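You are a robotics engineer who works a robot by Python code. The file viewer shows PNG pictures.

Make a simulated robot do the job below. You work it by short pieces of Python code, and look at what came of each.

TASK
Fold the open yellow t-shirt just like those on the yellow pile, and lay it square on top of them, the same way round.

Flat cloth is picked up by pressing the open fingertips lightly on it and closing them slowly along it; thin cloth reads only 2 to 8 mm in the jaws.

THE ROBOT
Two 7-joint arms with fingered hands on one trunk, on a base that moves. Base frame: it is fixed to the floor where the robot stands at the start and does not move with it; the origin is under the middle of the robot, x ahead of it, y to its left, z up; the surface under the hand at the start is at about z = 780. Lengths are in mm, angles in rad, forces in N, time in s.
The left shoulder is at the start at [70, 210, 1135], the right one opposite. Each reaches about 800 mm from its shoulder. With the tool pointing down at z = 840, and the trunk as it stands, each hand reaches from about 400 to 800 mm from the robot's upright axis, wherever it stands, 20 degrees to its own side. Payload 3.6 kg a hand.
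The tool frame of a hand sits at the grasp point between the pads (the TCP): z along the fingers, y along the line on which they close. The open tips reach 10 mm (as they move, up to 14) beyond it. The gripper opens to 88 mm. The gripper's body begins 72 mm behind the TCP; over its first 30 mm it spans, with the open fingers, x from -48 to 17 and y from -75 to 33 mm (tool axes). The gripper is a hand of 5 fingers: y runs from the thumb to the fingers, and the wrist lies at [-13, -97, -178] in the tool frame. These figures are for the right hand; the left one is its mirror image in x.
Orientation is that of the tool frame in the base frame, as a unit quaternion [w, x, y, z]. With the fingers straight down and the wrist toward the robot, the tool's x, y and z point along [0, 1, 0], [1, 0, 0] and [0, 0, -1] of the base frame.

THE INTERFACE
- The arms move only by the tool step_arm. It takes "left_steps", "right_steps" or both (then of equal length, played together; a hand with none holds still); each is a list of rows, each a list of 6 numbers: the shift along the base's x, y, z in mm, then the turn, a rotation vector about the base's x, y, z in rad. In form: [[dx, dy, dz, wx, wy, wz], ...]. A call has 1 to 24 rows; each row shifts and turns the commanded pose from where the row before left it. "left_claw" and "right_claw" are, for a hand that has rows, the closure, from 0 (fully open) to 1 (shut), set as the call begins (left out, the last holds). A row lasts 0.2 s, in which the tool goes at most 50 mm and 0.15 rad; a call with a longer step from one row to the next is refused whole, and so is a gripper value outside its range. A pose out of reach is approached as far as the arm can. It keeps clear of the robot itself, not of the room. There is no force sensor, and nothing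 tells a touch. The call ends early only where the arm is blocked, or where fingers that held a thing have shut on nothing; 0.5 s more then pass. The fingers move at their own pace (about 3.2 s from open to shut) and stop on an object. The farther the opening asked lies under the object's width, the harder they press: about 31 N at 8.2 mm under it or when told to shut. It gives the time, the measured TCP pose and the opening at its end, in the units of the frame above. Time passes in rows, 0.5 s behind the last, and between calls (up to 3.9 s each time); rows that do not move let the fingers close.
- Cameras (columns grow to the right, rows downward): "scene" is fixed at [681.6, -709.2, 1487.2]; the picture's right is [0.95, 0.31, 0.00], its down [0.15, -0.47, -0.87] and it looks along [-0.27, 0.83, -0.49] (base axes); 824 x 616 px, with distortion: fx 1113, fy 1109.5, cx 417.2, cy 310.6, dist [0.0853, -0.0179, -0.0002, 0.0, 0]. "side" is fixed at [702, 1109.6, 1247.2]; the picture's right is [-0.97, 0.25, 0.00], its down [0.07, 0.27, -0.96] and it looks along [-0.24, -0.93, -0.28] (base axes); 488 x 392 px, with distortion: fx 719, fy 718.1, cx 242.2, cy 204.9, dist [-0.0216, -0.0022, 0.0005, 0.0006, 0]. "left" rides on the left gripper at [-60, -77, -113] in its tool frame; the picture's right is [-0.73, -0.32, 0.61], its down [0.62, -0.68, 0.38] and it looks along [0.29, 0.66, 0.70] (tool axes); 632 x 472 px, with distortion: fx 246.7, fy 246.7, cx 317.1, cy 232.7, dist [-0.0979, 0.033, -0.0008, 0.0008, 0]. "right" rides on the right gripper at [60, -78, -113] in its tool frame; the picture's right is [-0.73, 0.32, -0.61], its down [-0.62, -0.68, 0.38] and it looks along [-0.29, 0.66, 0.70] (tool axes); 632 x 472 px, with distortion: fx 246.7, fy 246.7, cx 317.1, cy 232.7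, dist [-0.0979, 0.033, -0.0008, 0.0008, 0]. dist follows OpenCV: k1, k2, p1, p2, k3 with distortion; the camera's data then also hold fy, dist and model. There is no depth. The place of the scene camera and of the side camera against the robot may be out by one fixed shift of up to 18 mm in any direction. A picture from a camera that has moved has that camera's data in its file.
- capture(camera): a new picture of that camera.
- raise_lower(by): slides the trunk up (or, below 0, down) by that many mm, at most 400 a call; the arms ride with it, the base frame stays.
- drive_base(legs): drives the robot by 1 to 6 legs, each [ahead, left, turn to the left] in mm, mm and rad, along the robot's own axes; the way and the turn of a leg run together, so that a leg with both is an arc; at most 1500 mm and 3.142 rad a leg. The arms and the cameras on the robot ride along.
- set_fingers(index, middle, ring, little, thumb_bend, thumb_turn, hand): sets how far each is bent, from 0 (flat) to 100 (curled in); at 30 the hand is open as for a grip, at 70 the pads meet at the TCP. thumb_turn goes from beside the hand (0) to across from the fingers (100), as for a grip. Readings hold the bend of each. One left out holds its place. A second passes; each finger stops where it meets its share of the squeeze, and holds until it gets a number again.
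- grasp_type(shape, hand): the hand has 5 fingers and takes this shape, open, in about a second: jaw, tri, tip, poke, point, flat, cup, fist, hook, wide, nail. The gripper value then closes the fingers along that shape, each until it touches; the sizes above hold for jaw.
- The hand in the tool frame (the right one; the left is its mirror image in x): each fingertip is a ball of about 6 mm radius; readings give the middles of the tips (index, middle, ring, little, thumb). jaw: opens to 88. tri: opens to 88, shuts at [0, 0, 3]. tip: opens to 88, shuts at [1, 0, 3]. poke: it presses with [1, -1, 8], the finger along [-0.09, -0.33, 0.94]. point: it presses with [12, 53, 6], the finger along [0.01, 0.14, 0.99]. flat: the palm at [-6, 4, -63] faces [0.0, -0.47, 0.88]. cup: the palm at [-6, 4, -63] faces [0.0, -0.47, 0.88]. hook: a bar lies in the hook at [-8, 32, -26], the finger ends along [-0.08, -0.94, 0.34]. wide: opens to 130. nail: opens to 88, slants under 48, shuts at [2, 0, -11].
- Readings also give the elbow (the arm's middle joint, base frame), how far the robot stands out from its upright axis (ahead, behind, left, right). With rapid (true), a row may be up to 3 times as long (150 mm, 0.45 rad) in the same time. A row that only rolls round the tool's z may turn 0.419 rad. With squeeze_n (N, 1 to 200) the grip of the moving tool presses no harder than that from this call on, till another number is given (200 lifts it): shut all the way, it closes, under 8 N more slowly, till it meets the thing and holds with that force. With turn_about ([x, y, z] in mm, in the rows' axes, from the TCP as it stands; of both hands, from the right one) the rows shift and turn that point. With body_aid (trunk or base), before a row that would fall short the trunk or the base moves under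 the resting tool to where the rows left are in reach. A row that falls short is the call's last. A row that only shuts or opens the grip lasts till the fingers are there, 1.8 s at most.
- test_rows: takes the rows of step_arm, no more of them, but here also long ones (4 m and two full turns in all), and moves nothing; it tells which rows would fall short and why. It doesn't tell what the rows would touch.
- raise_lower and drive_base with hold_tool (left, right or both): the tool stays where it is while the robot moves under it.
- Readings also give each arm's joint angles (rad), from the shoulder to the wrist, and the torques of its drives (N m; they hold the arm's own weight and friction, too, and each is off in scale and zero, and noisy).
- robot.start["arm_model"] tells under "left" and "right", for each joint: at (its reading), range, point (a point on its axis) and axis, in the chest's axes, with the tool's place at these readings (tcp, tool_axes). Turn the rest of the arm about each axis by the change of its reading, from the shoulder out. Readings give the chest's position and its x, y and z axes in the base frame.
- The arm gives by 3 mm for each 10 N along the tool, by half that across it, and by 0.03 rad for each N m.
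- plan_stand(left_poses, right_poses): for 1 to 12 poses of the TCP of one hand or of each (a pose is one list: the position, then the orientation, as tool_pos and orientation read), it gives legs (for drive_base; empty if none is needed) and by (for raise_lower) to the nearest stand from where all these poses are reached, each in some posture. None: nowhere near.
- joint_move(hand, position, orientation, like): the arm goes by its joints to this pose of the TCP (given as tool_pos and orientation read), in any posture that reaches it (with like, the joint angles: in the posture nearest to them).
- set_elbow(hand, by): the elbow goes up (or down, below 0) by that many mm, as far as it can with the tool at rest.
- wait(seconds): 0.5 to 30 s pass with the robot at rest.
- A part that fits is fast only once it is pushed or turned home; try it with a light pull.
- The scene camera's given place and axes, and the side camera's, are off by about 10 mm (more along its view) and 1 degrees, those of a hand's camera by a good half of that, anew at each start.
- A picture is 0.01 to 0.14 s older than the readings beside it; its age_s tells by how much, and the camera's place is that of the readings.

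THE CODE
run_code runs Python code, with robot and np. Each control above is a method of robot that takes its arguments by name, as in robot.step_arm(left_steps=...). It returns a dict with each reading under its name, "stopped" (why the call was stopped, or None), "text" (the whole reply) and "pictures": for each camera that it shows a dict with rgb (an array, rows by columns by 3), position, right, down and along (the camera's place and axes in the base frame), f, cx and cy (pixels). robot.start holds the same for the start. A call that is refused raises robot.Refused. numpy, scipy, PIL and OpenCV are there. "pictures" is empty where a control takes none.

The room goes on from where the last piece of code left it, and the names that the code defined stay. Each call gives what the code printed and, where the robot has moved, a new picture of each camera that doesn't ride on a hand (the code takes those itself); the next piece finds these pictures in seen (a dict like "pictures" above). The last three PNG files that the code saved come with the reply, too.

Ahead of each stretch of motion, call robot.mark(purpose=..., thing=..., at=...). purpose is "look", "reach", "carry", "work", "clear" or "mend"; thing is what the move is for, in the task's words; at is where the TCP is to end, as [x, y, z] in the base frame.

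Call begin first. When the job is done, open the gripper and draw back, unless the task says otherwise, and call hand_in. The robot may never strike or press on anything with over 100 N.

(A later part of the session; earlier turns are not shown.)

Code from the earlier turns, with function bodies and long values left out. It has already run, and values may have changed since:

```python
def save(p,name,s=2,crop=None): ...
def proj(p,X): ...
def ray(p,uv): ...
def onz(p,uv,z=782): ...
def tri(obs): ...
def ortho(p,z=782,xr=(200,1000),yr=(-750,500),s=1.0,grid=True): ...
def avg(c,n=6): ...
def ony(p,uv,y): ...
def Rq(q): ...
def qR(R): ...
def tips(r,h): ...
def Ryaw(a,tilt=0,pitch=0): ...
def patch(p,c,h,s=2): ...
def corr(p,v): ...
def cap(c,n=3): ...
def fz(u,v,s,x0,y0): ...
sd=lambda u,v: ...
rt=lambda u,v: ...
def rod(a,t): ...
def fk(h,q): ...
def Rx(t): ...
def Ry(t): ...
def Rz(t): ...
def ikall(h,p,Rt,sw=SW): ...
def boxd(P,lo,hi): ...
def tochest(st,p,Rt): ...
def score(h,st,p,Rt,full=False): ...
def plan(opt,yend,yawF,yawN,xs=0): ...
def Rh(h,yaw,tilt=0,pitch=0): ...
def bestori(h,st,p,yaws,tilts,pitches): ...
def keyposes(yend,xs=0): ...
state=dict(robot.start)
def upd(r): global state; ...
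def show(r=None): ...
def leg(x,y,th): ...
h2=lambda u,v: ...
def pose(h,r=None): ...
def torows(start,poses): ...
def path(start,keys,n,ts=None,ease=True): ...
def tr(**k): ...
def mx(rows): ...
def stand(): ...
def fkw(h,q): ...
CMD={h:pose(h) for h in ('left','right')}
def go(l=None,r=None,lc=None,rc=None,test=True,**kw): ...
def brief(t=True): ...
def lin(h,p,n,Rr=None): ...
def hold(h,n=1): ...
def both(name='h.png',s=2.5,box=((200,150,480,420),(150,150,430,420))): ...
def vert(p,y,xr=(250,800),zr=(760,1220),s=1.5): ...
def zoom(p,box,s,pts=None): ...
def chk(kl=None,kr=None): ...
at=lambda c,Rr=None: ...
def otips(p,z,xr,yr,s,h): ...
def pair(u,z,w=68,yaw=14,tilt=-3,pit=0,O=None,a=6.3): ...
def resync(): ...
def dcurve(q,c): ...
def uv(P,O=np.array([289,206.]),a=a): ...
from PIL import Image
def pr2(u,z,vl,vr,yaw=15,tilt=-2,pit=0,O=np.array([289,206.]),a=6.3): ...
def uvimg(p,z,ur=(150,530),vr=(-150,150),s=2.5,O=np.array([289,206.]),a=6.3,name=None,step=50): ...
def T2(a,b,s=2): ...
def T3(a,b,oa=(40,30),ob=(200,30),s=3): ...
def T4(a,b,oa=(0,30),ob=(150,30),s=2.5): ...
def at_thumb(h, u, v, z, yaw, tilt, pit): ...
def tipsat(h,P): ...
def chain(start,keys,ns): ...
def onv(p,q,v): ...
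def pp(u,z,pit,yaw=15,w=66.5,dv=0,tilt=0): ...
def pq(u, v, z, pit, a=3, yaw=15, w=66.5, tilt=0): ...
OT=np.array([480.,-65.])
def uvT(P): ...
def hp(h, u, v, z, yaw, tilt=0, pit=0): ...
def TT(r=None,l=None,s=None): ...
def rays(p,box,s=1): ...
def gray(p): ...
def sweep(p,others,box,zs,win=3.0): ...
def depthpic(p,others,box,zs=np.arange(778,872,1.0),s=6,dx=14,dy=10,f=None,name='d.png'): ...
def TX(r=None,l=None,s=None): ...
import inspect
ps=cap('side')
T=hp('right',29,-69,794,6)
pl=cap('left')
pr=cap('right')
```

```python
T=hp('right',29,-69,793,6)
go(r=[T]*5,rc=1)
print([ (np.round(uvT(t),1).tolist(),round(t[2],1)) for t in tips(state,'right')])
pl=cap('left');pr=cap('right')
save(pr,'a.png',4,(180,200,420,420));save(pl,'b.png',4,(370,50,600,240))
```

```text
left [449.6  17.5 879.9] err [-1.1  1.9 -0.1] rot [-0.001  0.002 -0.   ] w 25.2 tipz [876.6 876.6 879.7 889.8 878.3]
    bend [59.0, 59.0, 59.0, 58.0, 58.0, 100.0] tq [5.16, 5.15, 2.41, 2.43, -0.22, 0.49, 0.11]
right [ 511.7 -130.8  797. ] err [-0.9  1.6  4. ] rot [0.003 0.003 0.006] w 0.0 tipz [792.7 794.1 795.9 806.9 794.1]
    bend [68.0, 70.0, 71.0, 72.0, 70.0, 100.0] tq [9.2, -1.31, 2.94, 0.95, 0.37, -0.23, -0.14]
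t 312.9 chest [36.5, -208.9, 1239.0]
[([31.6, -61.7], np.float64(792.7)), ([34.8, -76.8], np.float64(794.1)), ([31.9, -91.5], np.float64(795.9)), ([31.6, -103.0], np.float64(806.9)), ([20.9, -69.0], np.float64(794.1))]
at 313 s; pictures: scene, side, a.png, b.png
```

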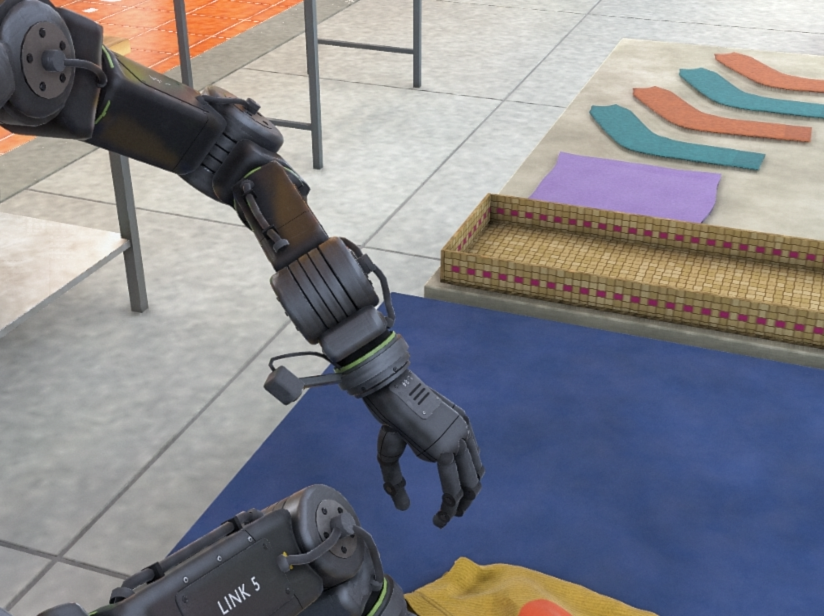

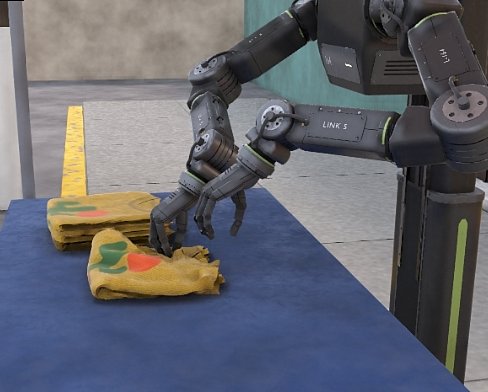

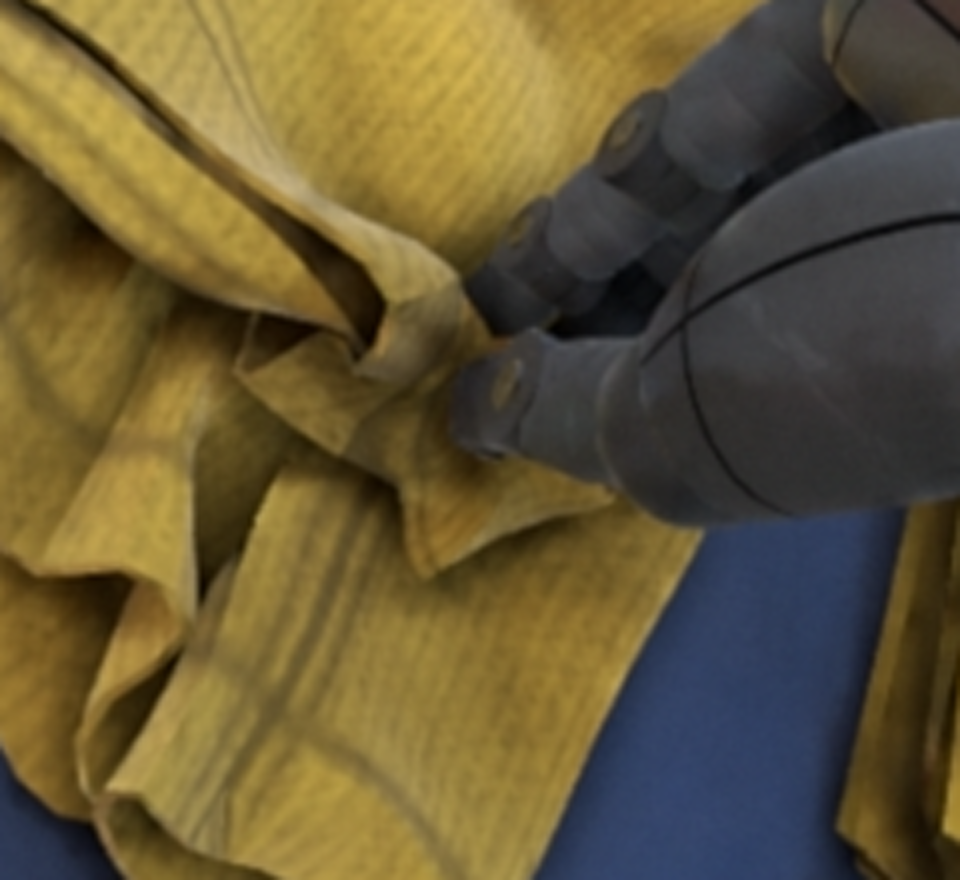

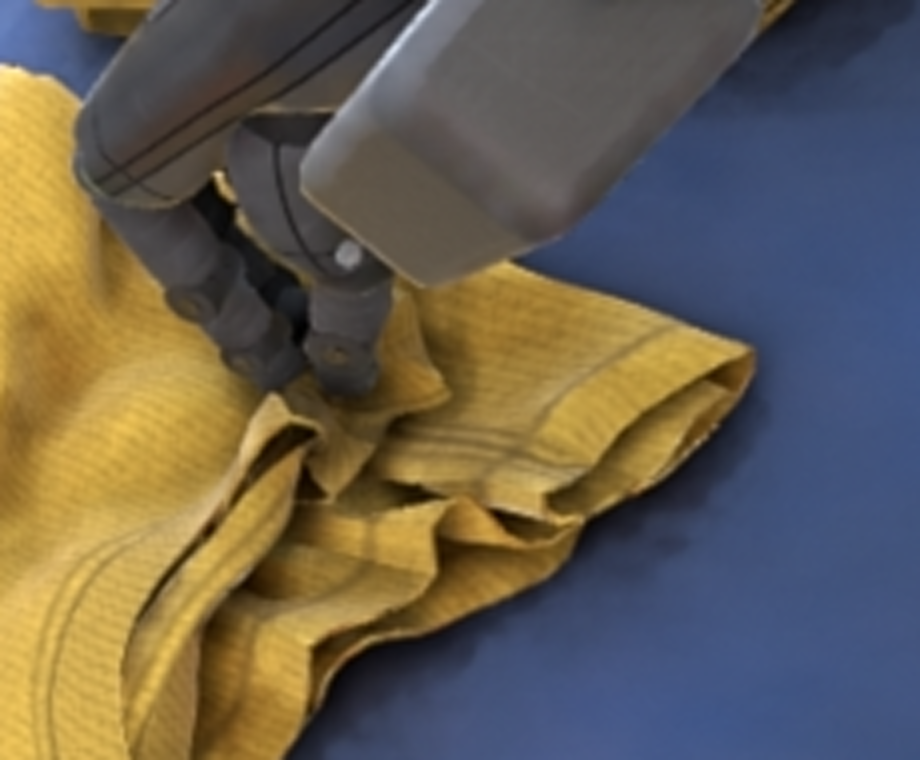

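```python
go(r=path(CMD['right'],[hp('right',26,-71,815,6),hp('right',8,-78,840,6)],7))
pl=cap('left');pr=cap('right');ps=cap('side')
save(pr,'a.png',2);save(pl,'b.png',3,(250,30,600,330));save(ps,'c.png',5,(30,180,250,320))
```

```text
left [449.9  17.4 879.9] err [-0.8  1.8 -0.1] rot [-0.001  0.002 -0.   ] w 25.2 tipz [876.6 876.6 879.7 889.8 878.3]
    bend [59.0, 59.0, 59.0, 58.0, 58.0, 100.0] tq [4.56, 5.4, 2.44, 2.79, -0.24, 0.49, 0.09]
right [ 491.1 -142.2  841.4] err [-1.   0.3  1.4] rot [0.003 0.003 0.003] w 0.0 tipz [837.2 837.3 840.6 851.3 839.9]
    bend [68.0, 67.0, 72.0, 72.0, 74.0, 100.0] tq [13.11, -1.65, 6.4, 2.49, -0.37, -0.01, -0.04]
t 314.8 chest [37.3, -209.1, 1238.2]
at 315 s; pictures: scene, side, a.png, b.png, c.png
```

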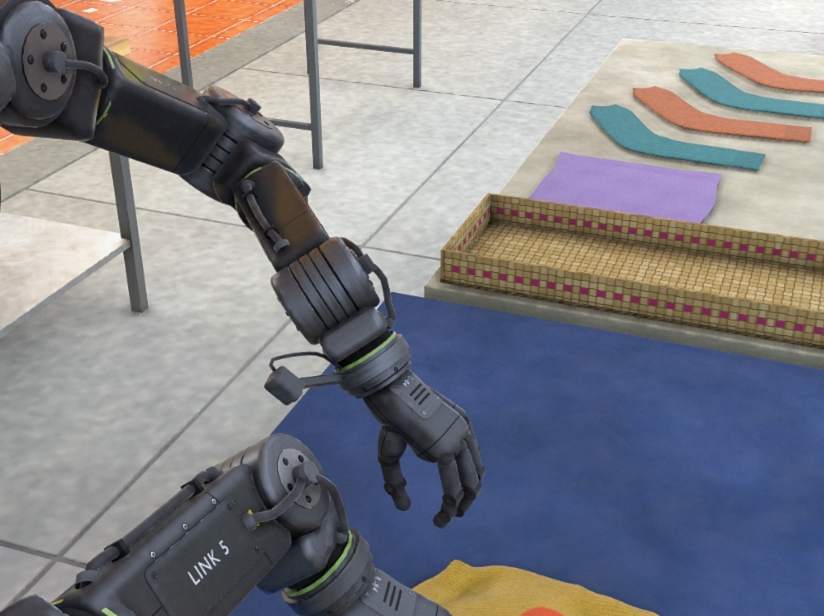

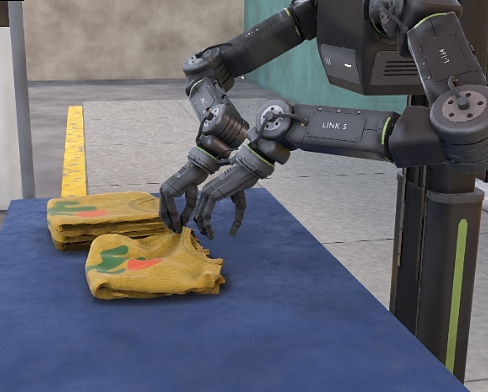

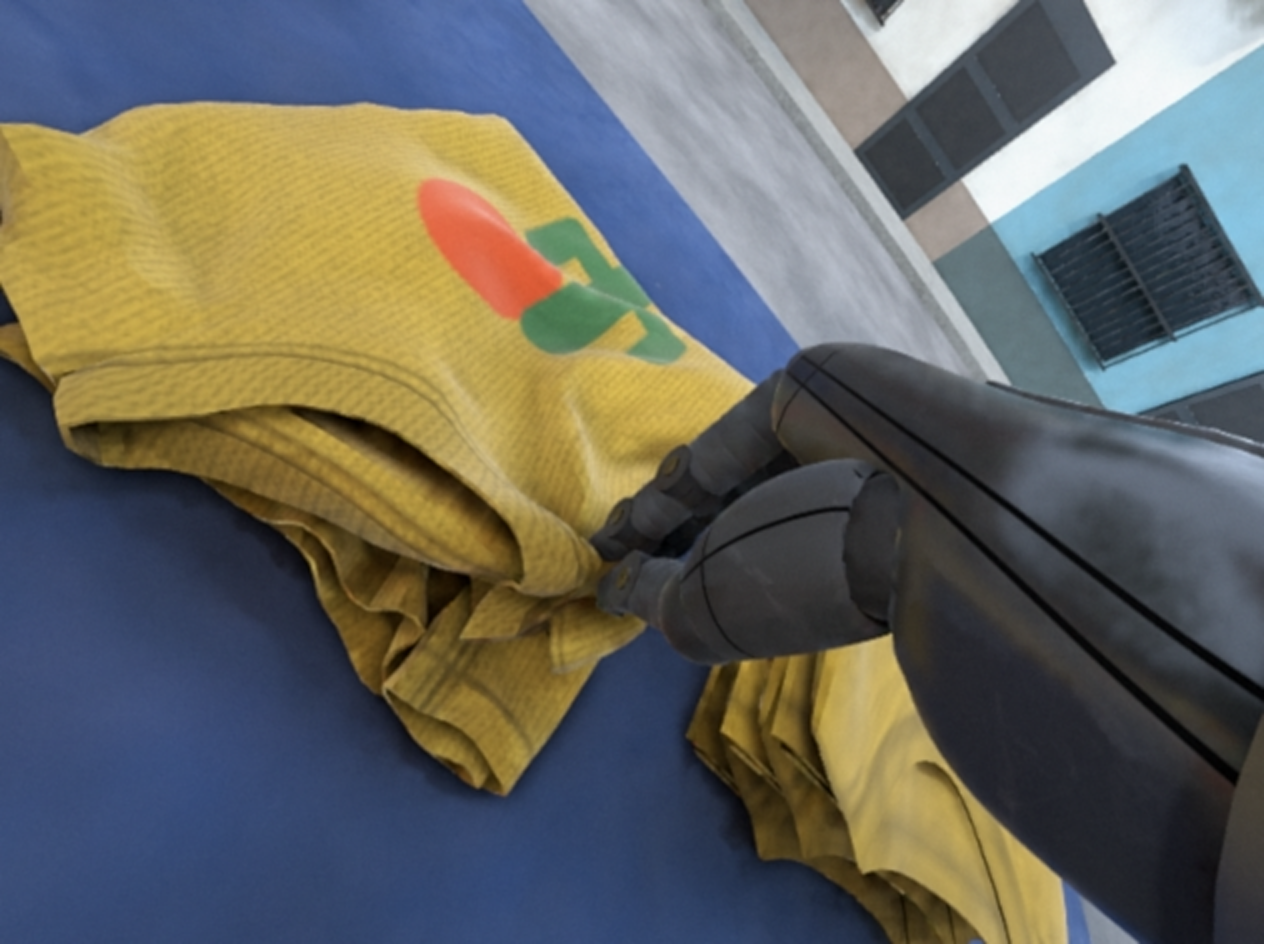

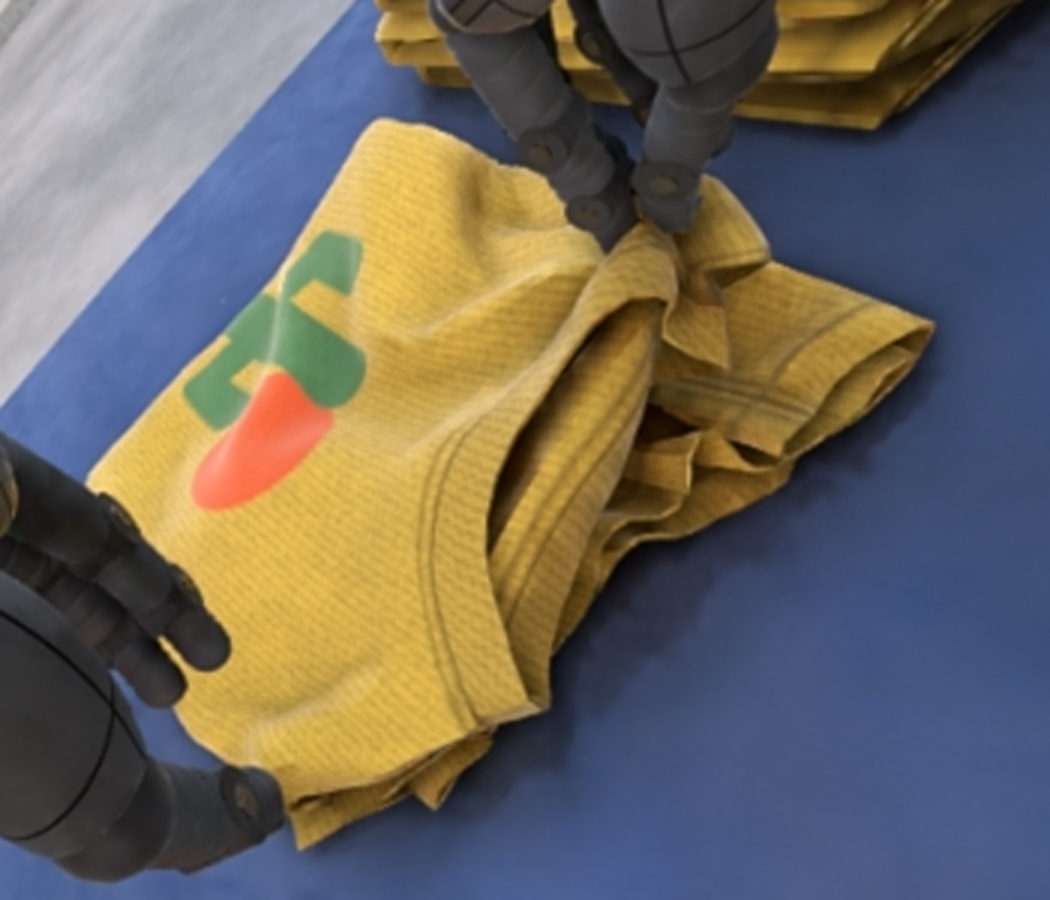

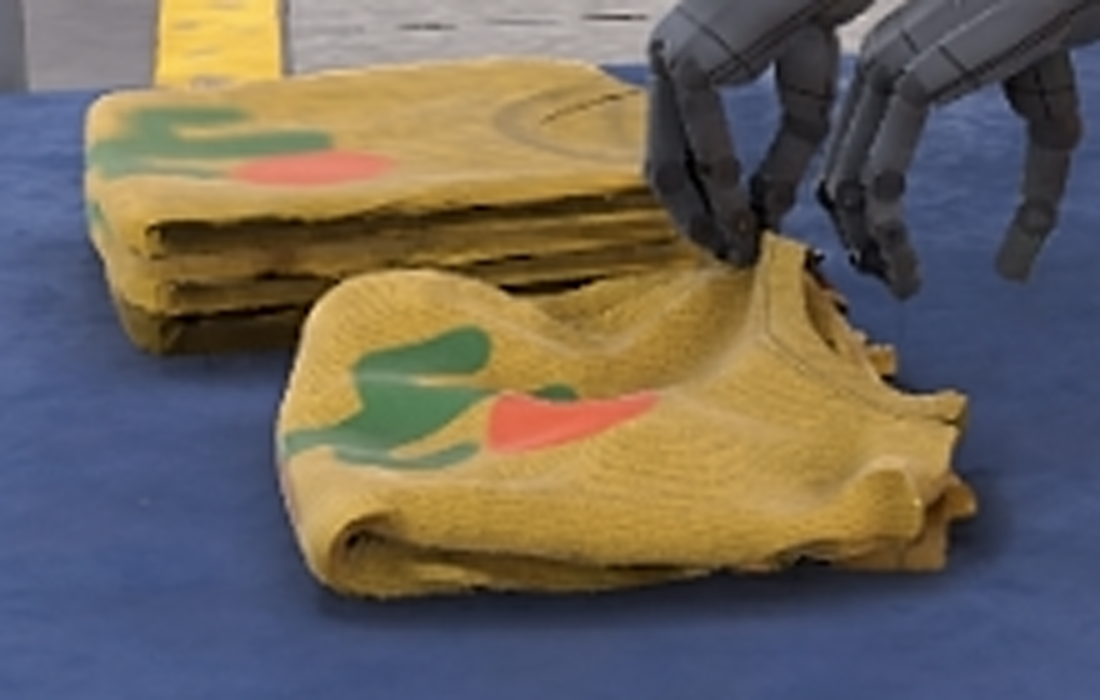

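```python
go(r=path(CMD['right'],[hp('right',-14,-75,839,3),hp('right',-32,-70,833,0)],7))
pl=cap('left');pr=cap('right');ps=cap('side')
save(pr,'a.png',2);save(pl,'b.png',3,(250,30,600,330));save(ps,'c.png',5,(30,180,250,320))
```

```text
left [449.9  17.4 879.9] err [-0.8  1.8 -0.1] rot [-0.001  0.002 -0.   ] w 25.2 tipz [876.6 876.6 879.7 889.8 878.3]
    bend [59.0, 59.0, 59.0, 58.0, 58.0, 100.0] tq [4.27, 5.0, 2.35, 2.56, -0.28, 0.55, 0.1]
right [ 450.5 -136.1  834.7] err [-1.2  0.5  1.7] rot [0.001 0.004 0.001] w 0.0 tipz [830.5 829.5 834.  844.6 833.2]
    bend [68.0, 67.0, 72.0, 72.0, 74.0, 100.0] tq [12.94, -2.31, 5.35, 2.17, -0.39, -0.04, 0.12]
t 317.0 chest [37.2, -209.0, 1239.1]
at 317 s; pictures: scene, side, a.png, b.png, c.png
```

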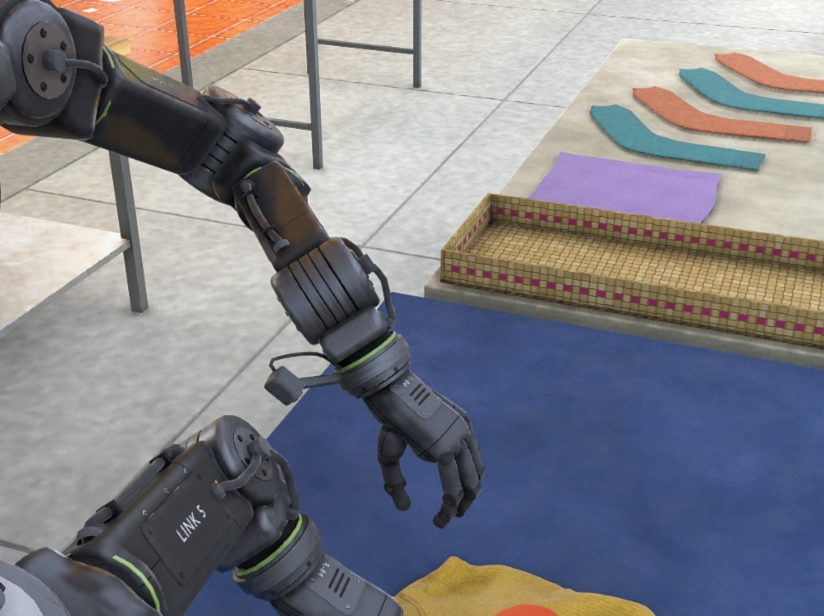

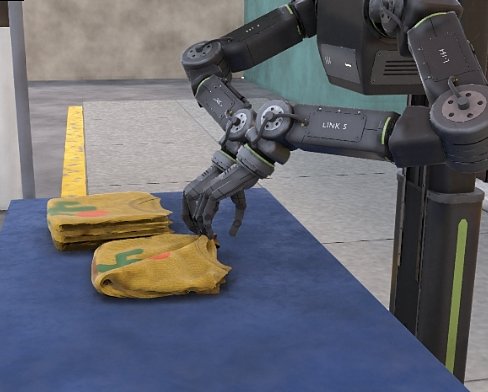

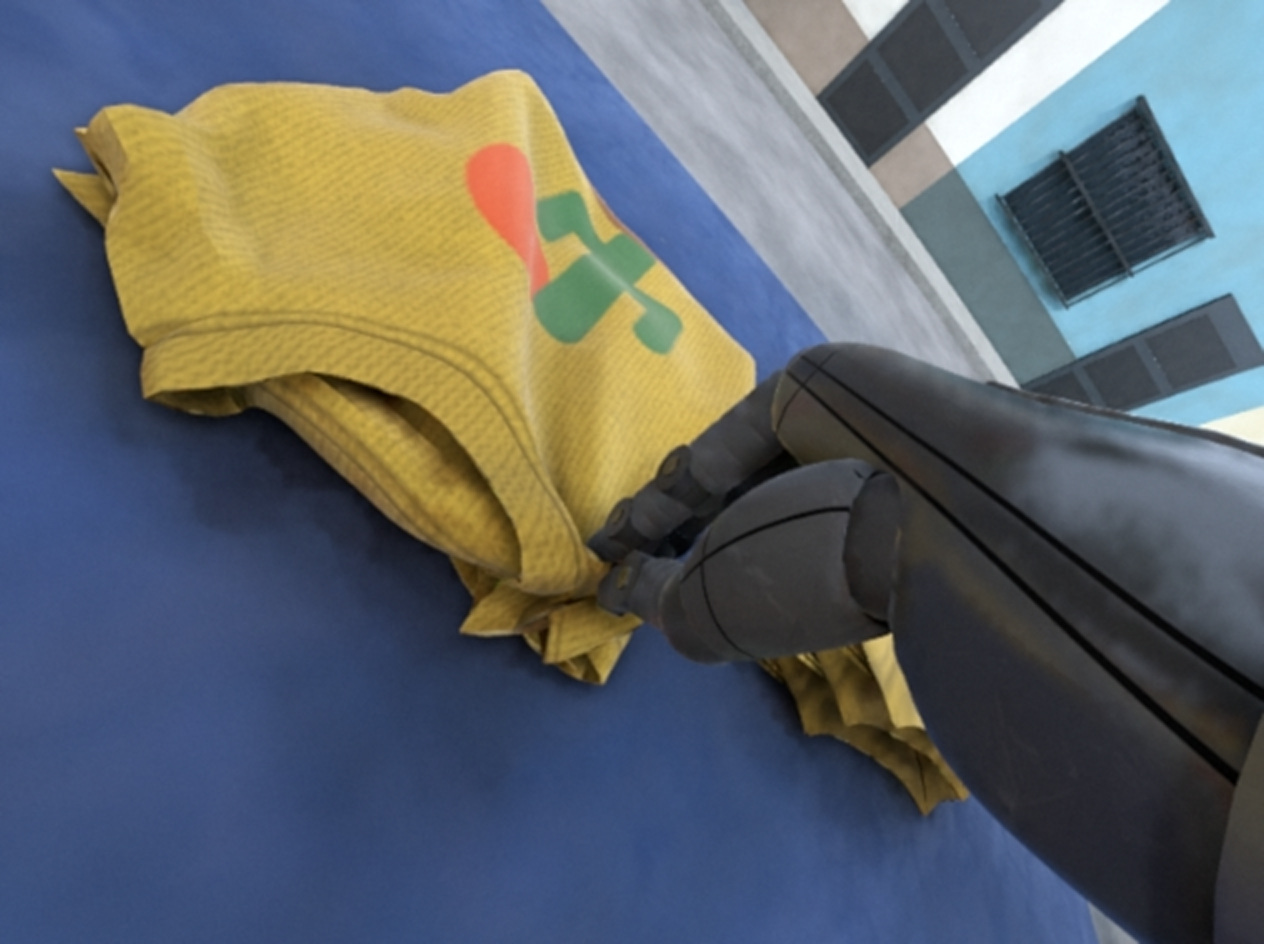

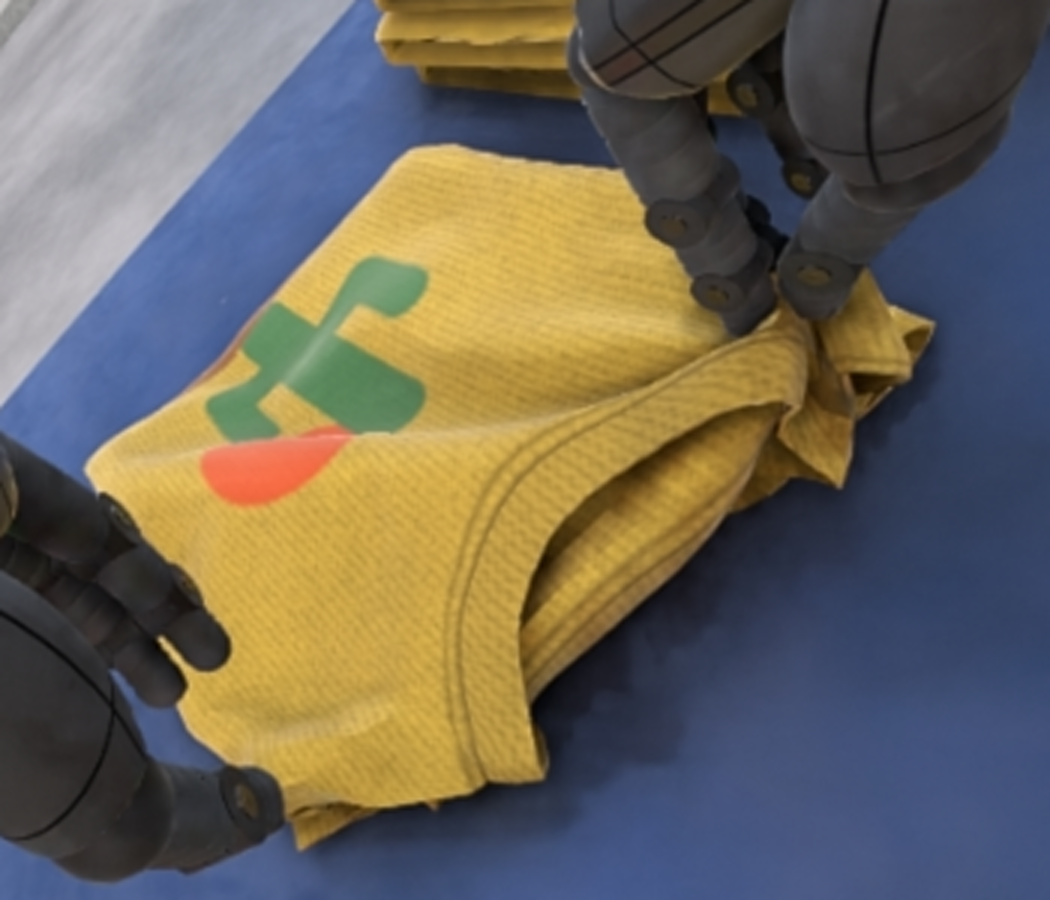

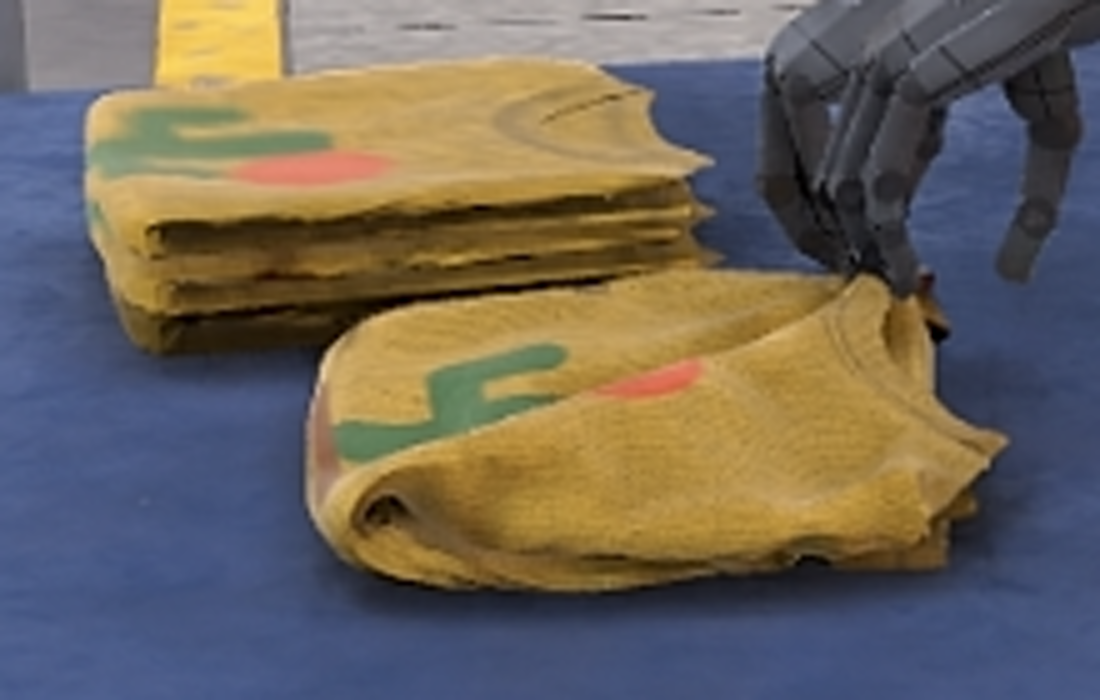

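```python
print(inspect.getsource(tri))
for nm,a,b in [('tip',(231,316),(530,192.3)),('corner',(272.5,330),(554,156.7)),('ltip',(72,199),(432,289)),('hemR',(302,341),(561.5,137.5))]:
    r=tri([pr,pl],[a,b]) if len(inspect.signature(tri).parameters)==2 else tri(pr,a,pl,b)
    X=r[0] if isinstance(r,tuple) else r
    print(nm,np.round(uvT(X),1),np.round(X[2],1),r[1] if isinstance(r,tuple) else '')
```

```text
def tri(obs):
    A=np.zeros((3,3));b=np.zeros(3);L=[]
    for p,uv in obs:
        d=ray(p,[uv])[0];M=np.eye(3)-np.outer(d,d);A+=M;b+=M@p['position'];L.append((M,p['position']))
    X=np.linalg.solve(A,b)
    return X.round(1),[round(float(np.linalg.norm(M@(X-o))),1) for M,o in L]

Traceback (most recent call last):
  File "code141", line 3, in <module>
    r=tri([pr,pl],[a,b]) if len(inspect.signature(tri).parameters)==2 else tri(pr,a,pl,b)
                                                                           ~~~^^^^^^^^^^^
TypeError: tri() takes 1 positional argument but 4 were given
at 317 s; pictures: none, as the robot has not moved
```

```python
for nm,a,b in [('tip',(231,316),(530,192.3)),('corner',(272.5,330),(554,156.7)),('ltip',(72,199),(432,289)),('hemR',(302,341),(561.5,137.5))]:
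    X,e=tri([(pr,a),(pl,b)])
    print(nm,np.round(uvT(X),1),np.round(X[2],1),e)
Z,Q,P=depthpic(pl,[pr],(420,90,590,240),s=6)
```

```text
tip [-56.5 -48.6] 798.3 [0.5, 0.5]
corner [-57.5 -67.1] 817.4 [1.2, 1.2]
ltip [-52.5  48.7] 798.3 [0.5, 0.5]
hemR [ -41.3 -105.1] 784.0 [0.8, 0.8]
at 317 s; pictures: d.png
```

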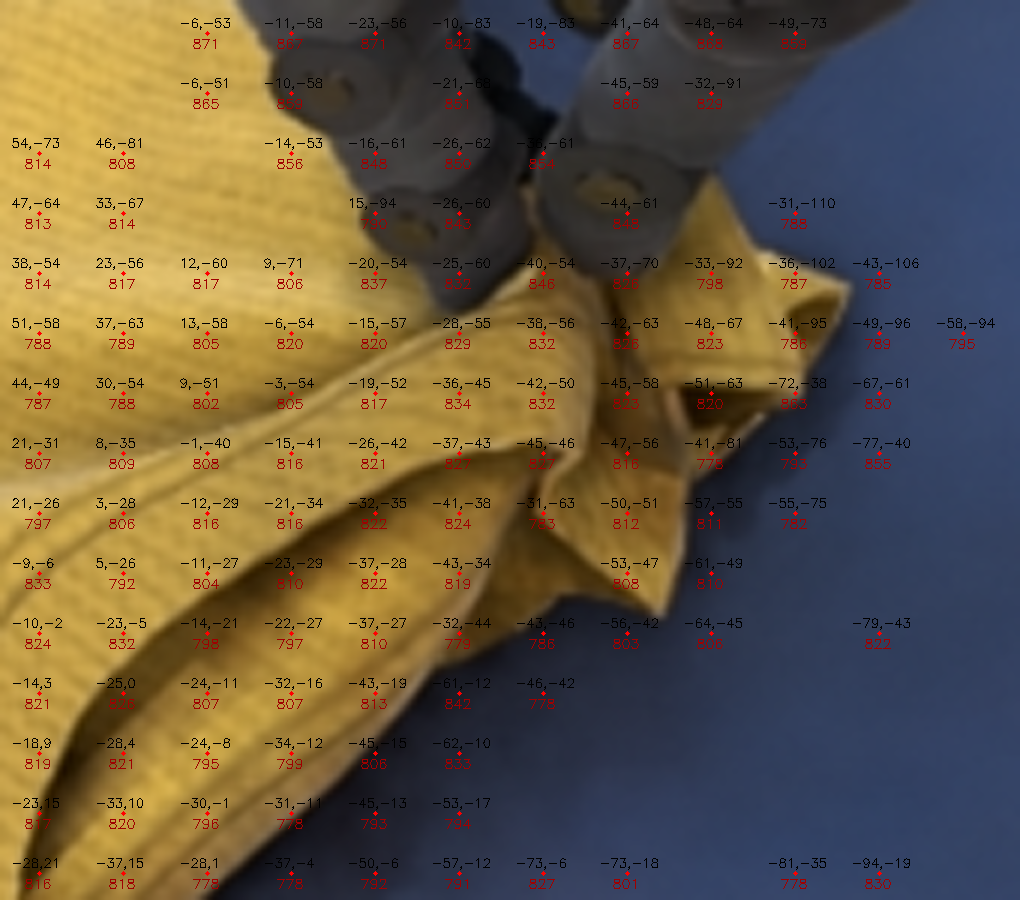

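```python
go(r=path(CMD['right'],[hp('right',-29,-72,818,0),hp('right',-20,-74,807,-1),hp('right',-8,-75,800,-2)],8))
pl=cap('left');pr=cap('right');ps=cap('side')
save(pr,'a.png',2);save(pl,'b.png',3,(250,30,600,330));save(ps,'c.png',5,(30,180,250,320))
```

```text
left [449.8  17.4 879.8] err [-0.9  1.8 -0.2] rot [-0.001  0.002 -0.   ] w 25.2 tipz [876.5 876.5 879.6 889.7 878.2]
    bend [59.0, 59.0, 59.0, 58.0, 58.0, 100.0] tq [5.04, 5.16, 2.43, 2.57, -0.25, 0.46, 0.1]
right [ 474.6 -139.7  801.6] err [-1.3  0.6  1.6] rot [-0.003  0.008 -0.002] w 0.0 tipz [797.3 796.4 801.  811.7 800.1]
    bend [68.0, 67.0, 72.0, 72.0, 74.0, 100.0] tq [12.26, -2.54, 5.18, 1.07, -0.53, -0.06, 0.03]
t 319.4 chest [36.9, -209.0, 1239.0]
at 320 s; pictures: scene, side, a.png, b.png, c.png
```

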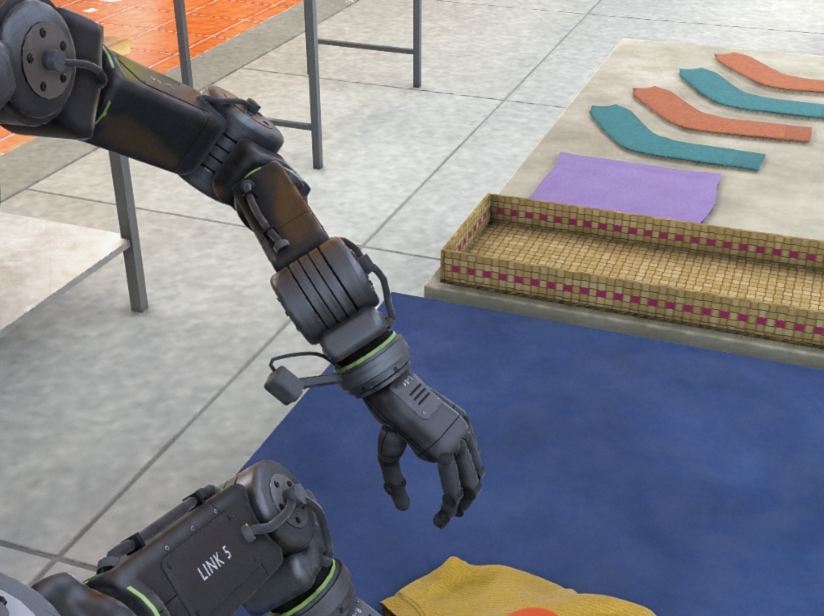

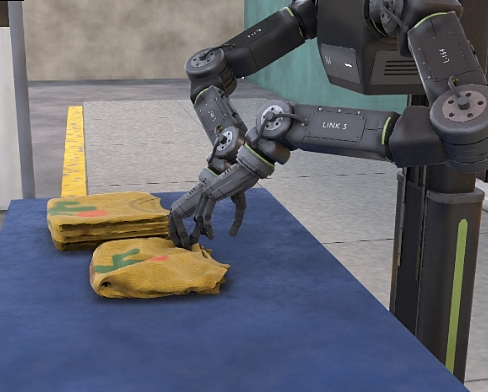

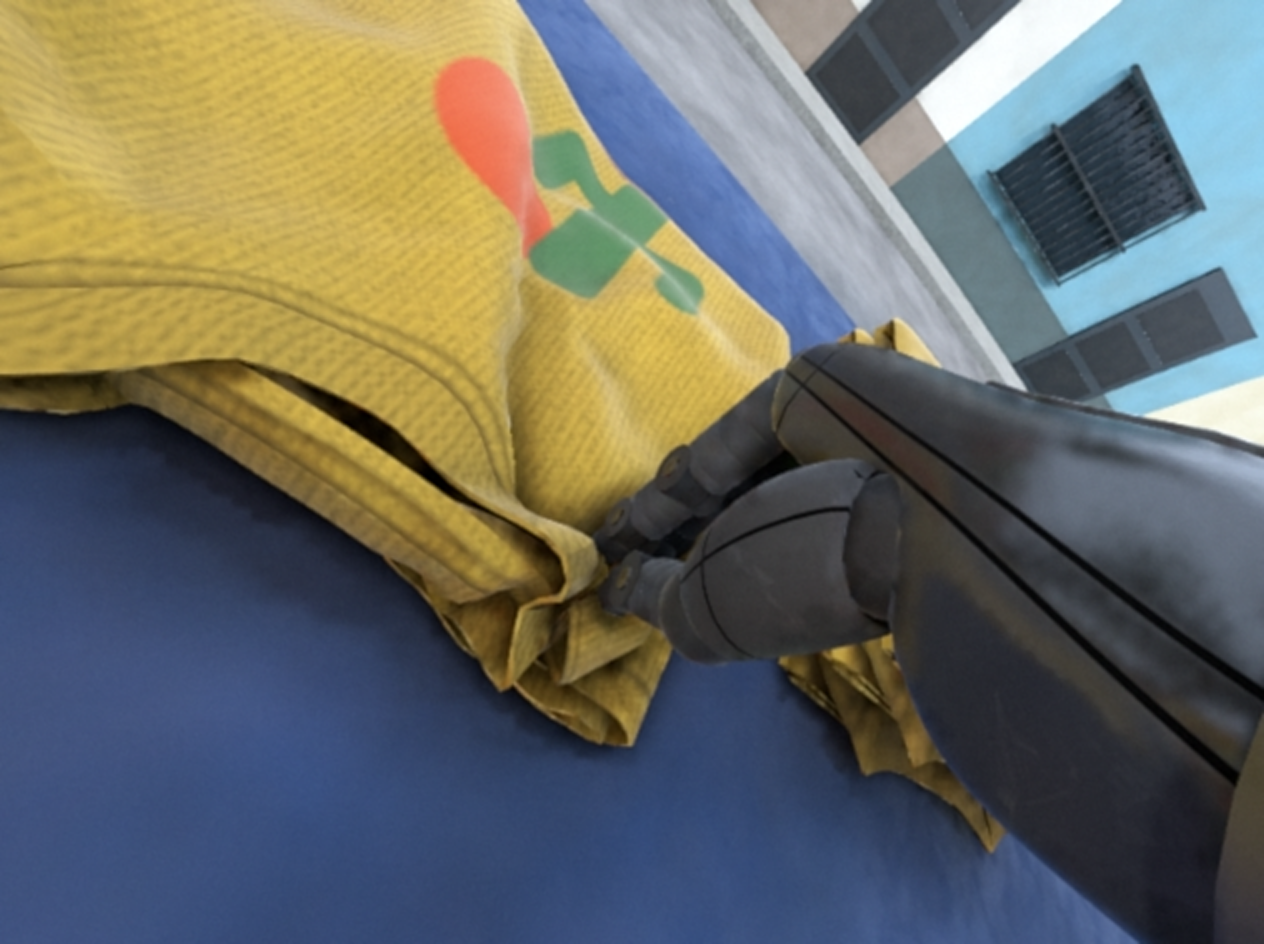

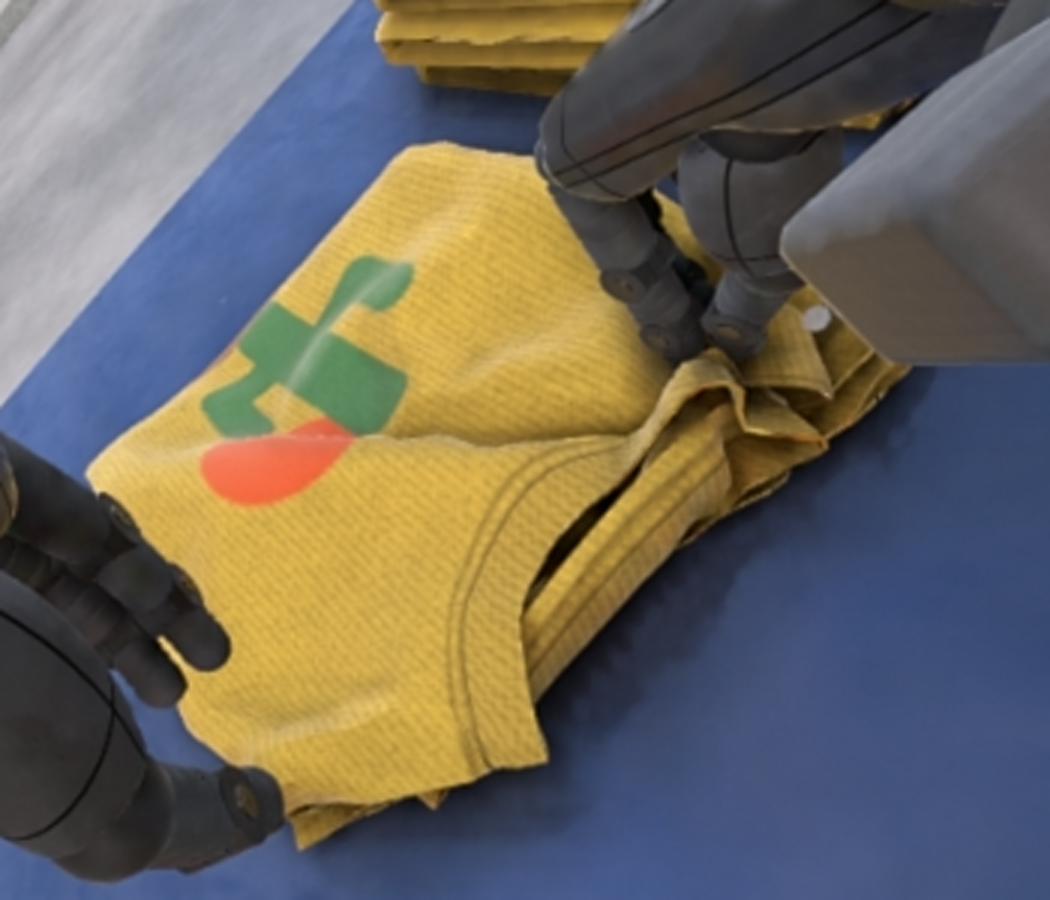

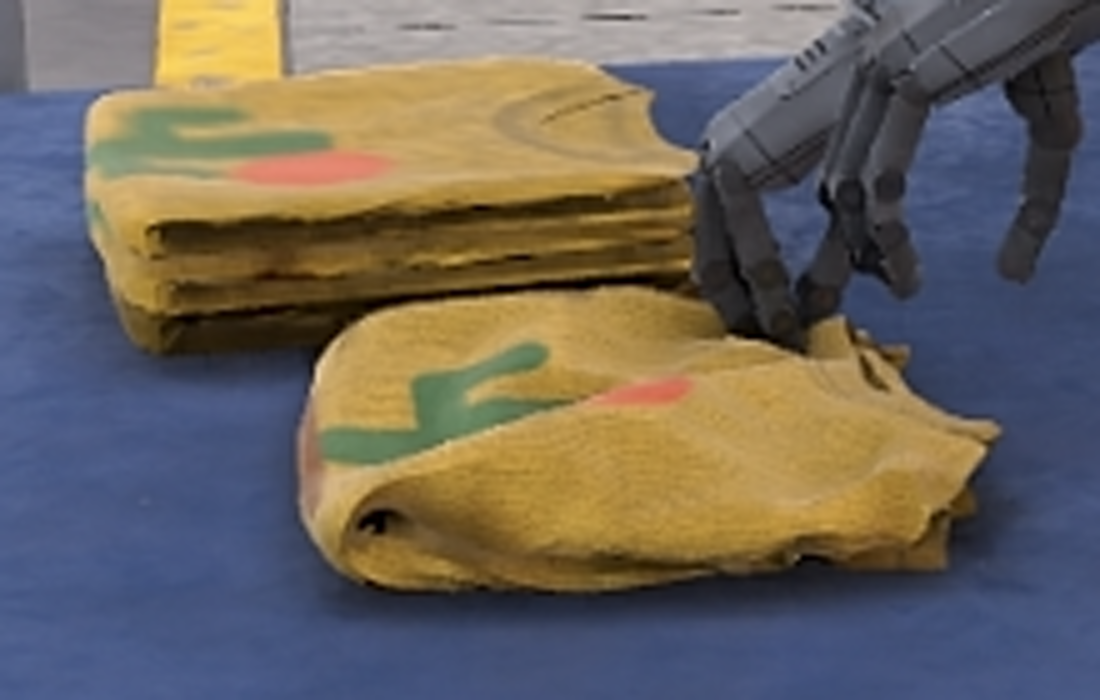

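```python
go(r=path(CMD['right'],[hp('right',-10,-75,796,-2),hp('right',-19,-76,795,-2)],6),rc=0.72)
go(r=path(CMD['right'],[hp('right',-21,-76,810,-2),hp('right',-26,-76,845,-2)],5))
pl=cap('left');pr=cap('right');ps=cap('side')
save(pr,'a.png',2);save(pl,'b.png',3,(250,30,600,330));save(ps,'c.png',5,(30,180,250,320))
```

```text
left [449.8  17.4 879.8] err [-0.9  1.8 -0.2] rot [-0.001  0.002 -0.   ] w 25.2 tipz [876.5 876.5 879.6 889.7 878.2]
    bend [59.0, 59.0, 59.0, 58.0, 58.0, 100.0] tq [4.79, 5.15, 2.36, 2.73, -0.23, 0.5, 0.09]
right [ 463.4 -141.6  797.1] err [-1.6  0.3  2.1] rot [-0.     0.006 -0.   ] w 16.8 tipz [794.5 794.8 797.4 807.1 800.7]
    bend [64.0, 64.0, 64.0, 65.0, 78.0, 100.0] tq [11.87, -1.48, 4.52, 2.05, -0.09, -0.12, 0.01]
t 321.3 chest [37.0, -209.0, 1239.0]
left [449.9  17.3 879.8] err [-0.8  1.7 -0.2] rot [-0.001  0.002 -0.   ] w 25.2 tipz [876.5 876.5 879.6 889.7 878.2]
    bend [59.0, 59.0, 59.0, 58.0, 58.0, 100.0] tq [4.91, 5.44, 2.55, 2.59, -0.23, 0.53, 0.09]
right [ 456.3 -141.7  846.3] err [-1.7  0.6  1.3] rot [-0.003  0.008 -0.002] w 24.8 tipz [843.1 844.  845.3 856.7 844.7]
    bend [59.0, 59.0, 59.0, 59.0, 60.0, 100.0] tq [13.11, -1.35, 5.77, 2.0, -0.37, -0.14, -0.08]
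t 323.1 chest [37.2, -209.0, 1238.8]
at 323 s; pictures: scene, side, a.png, b.png, c.png
```

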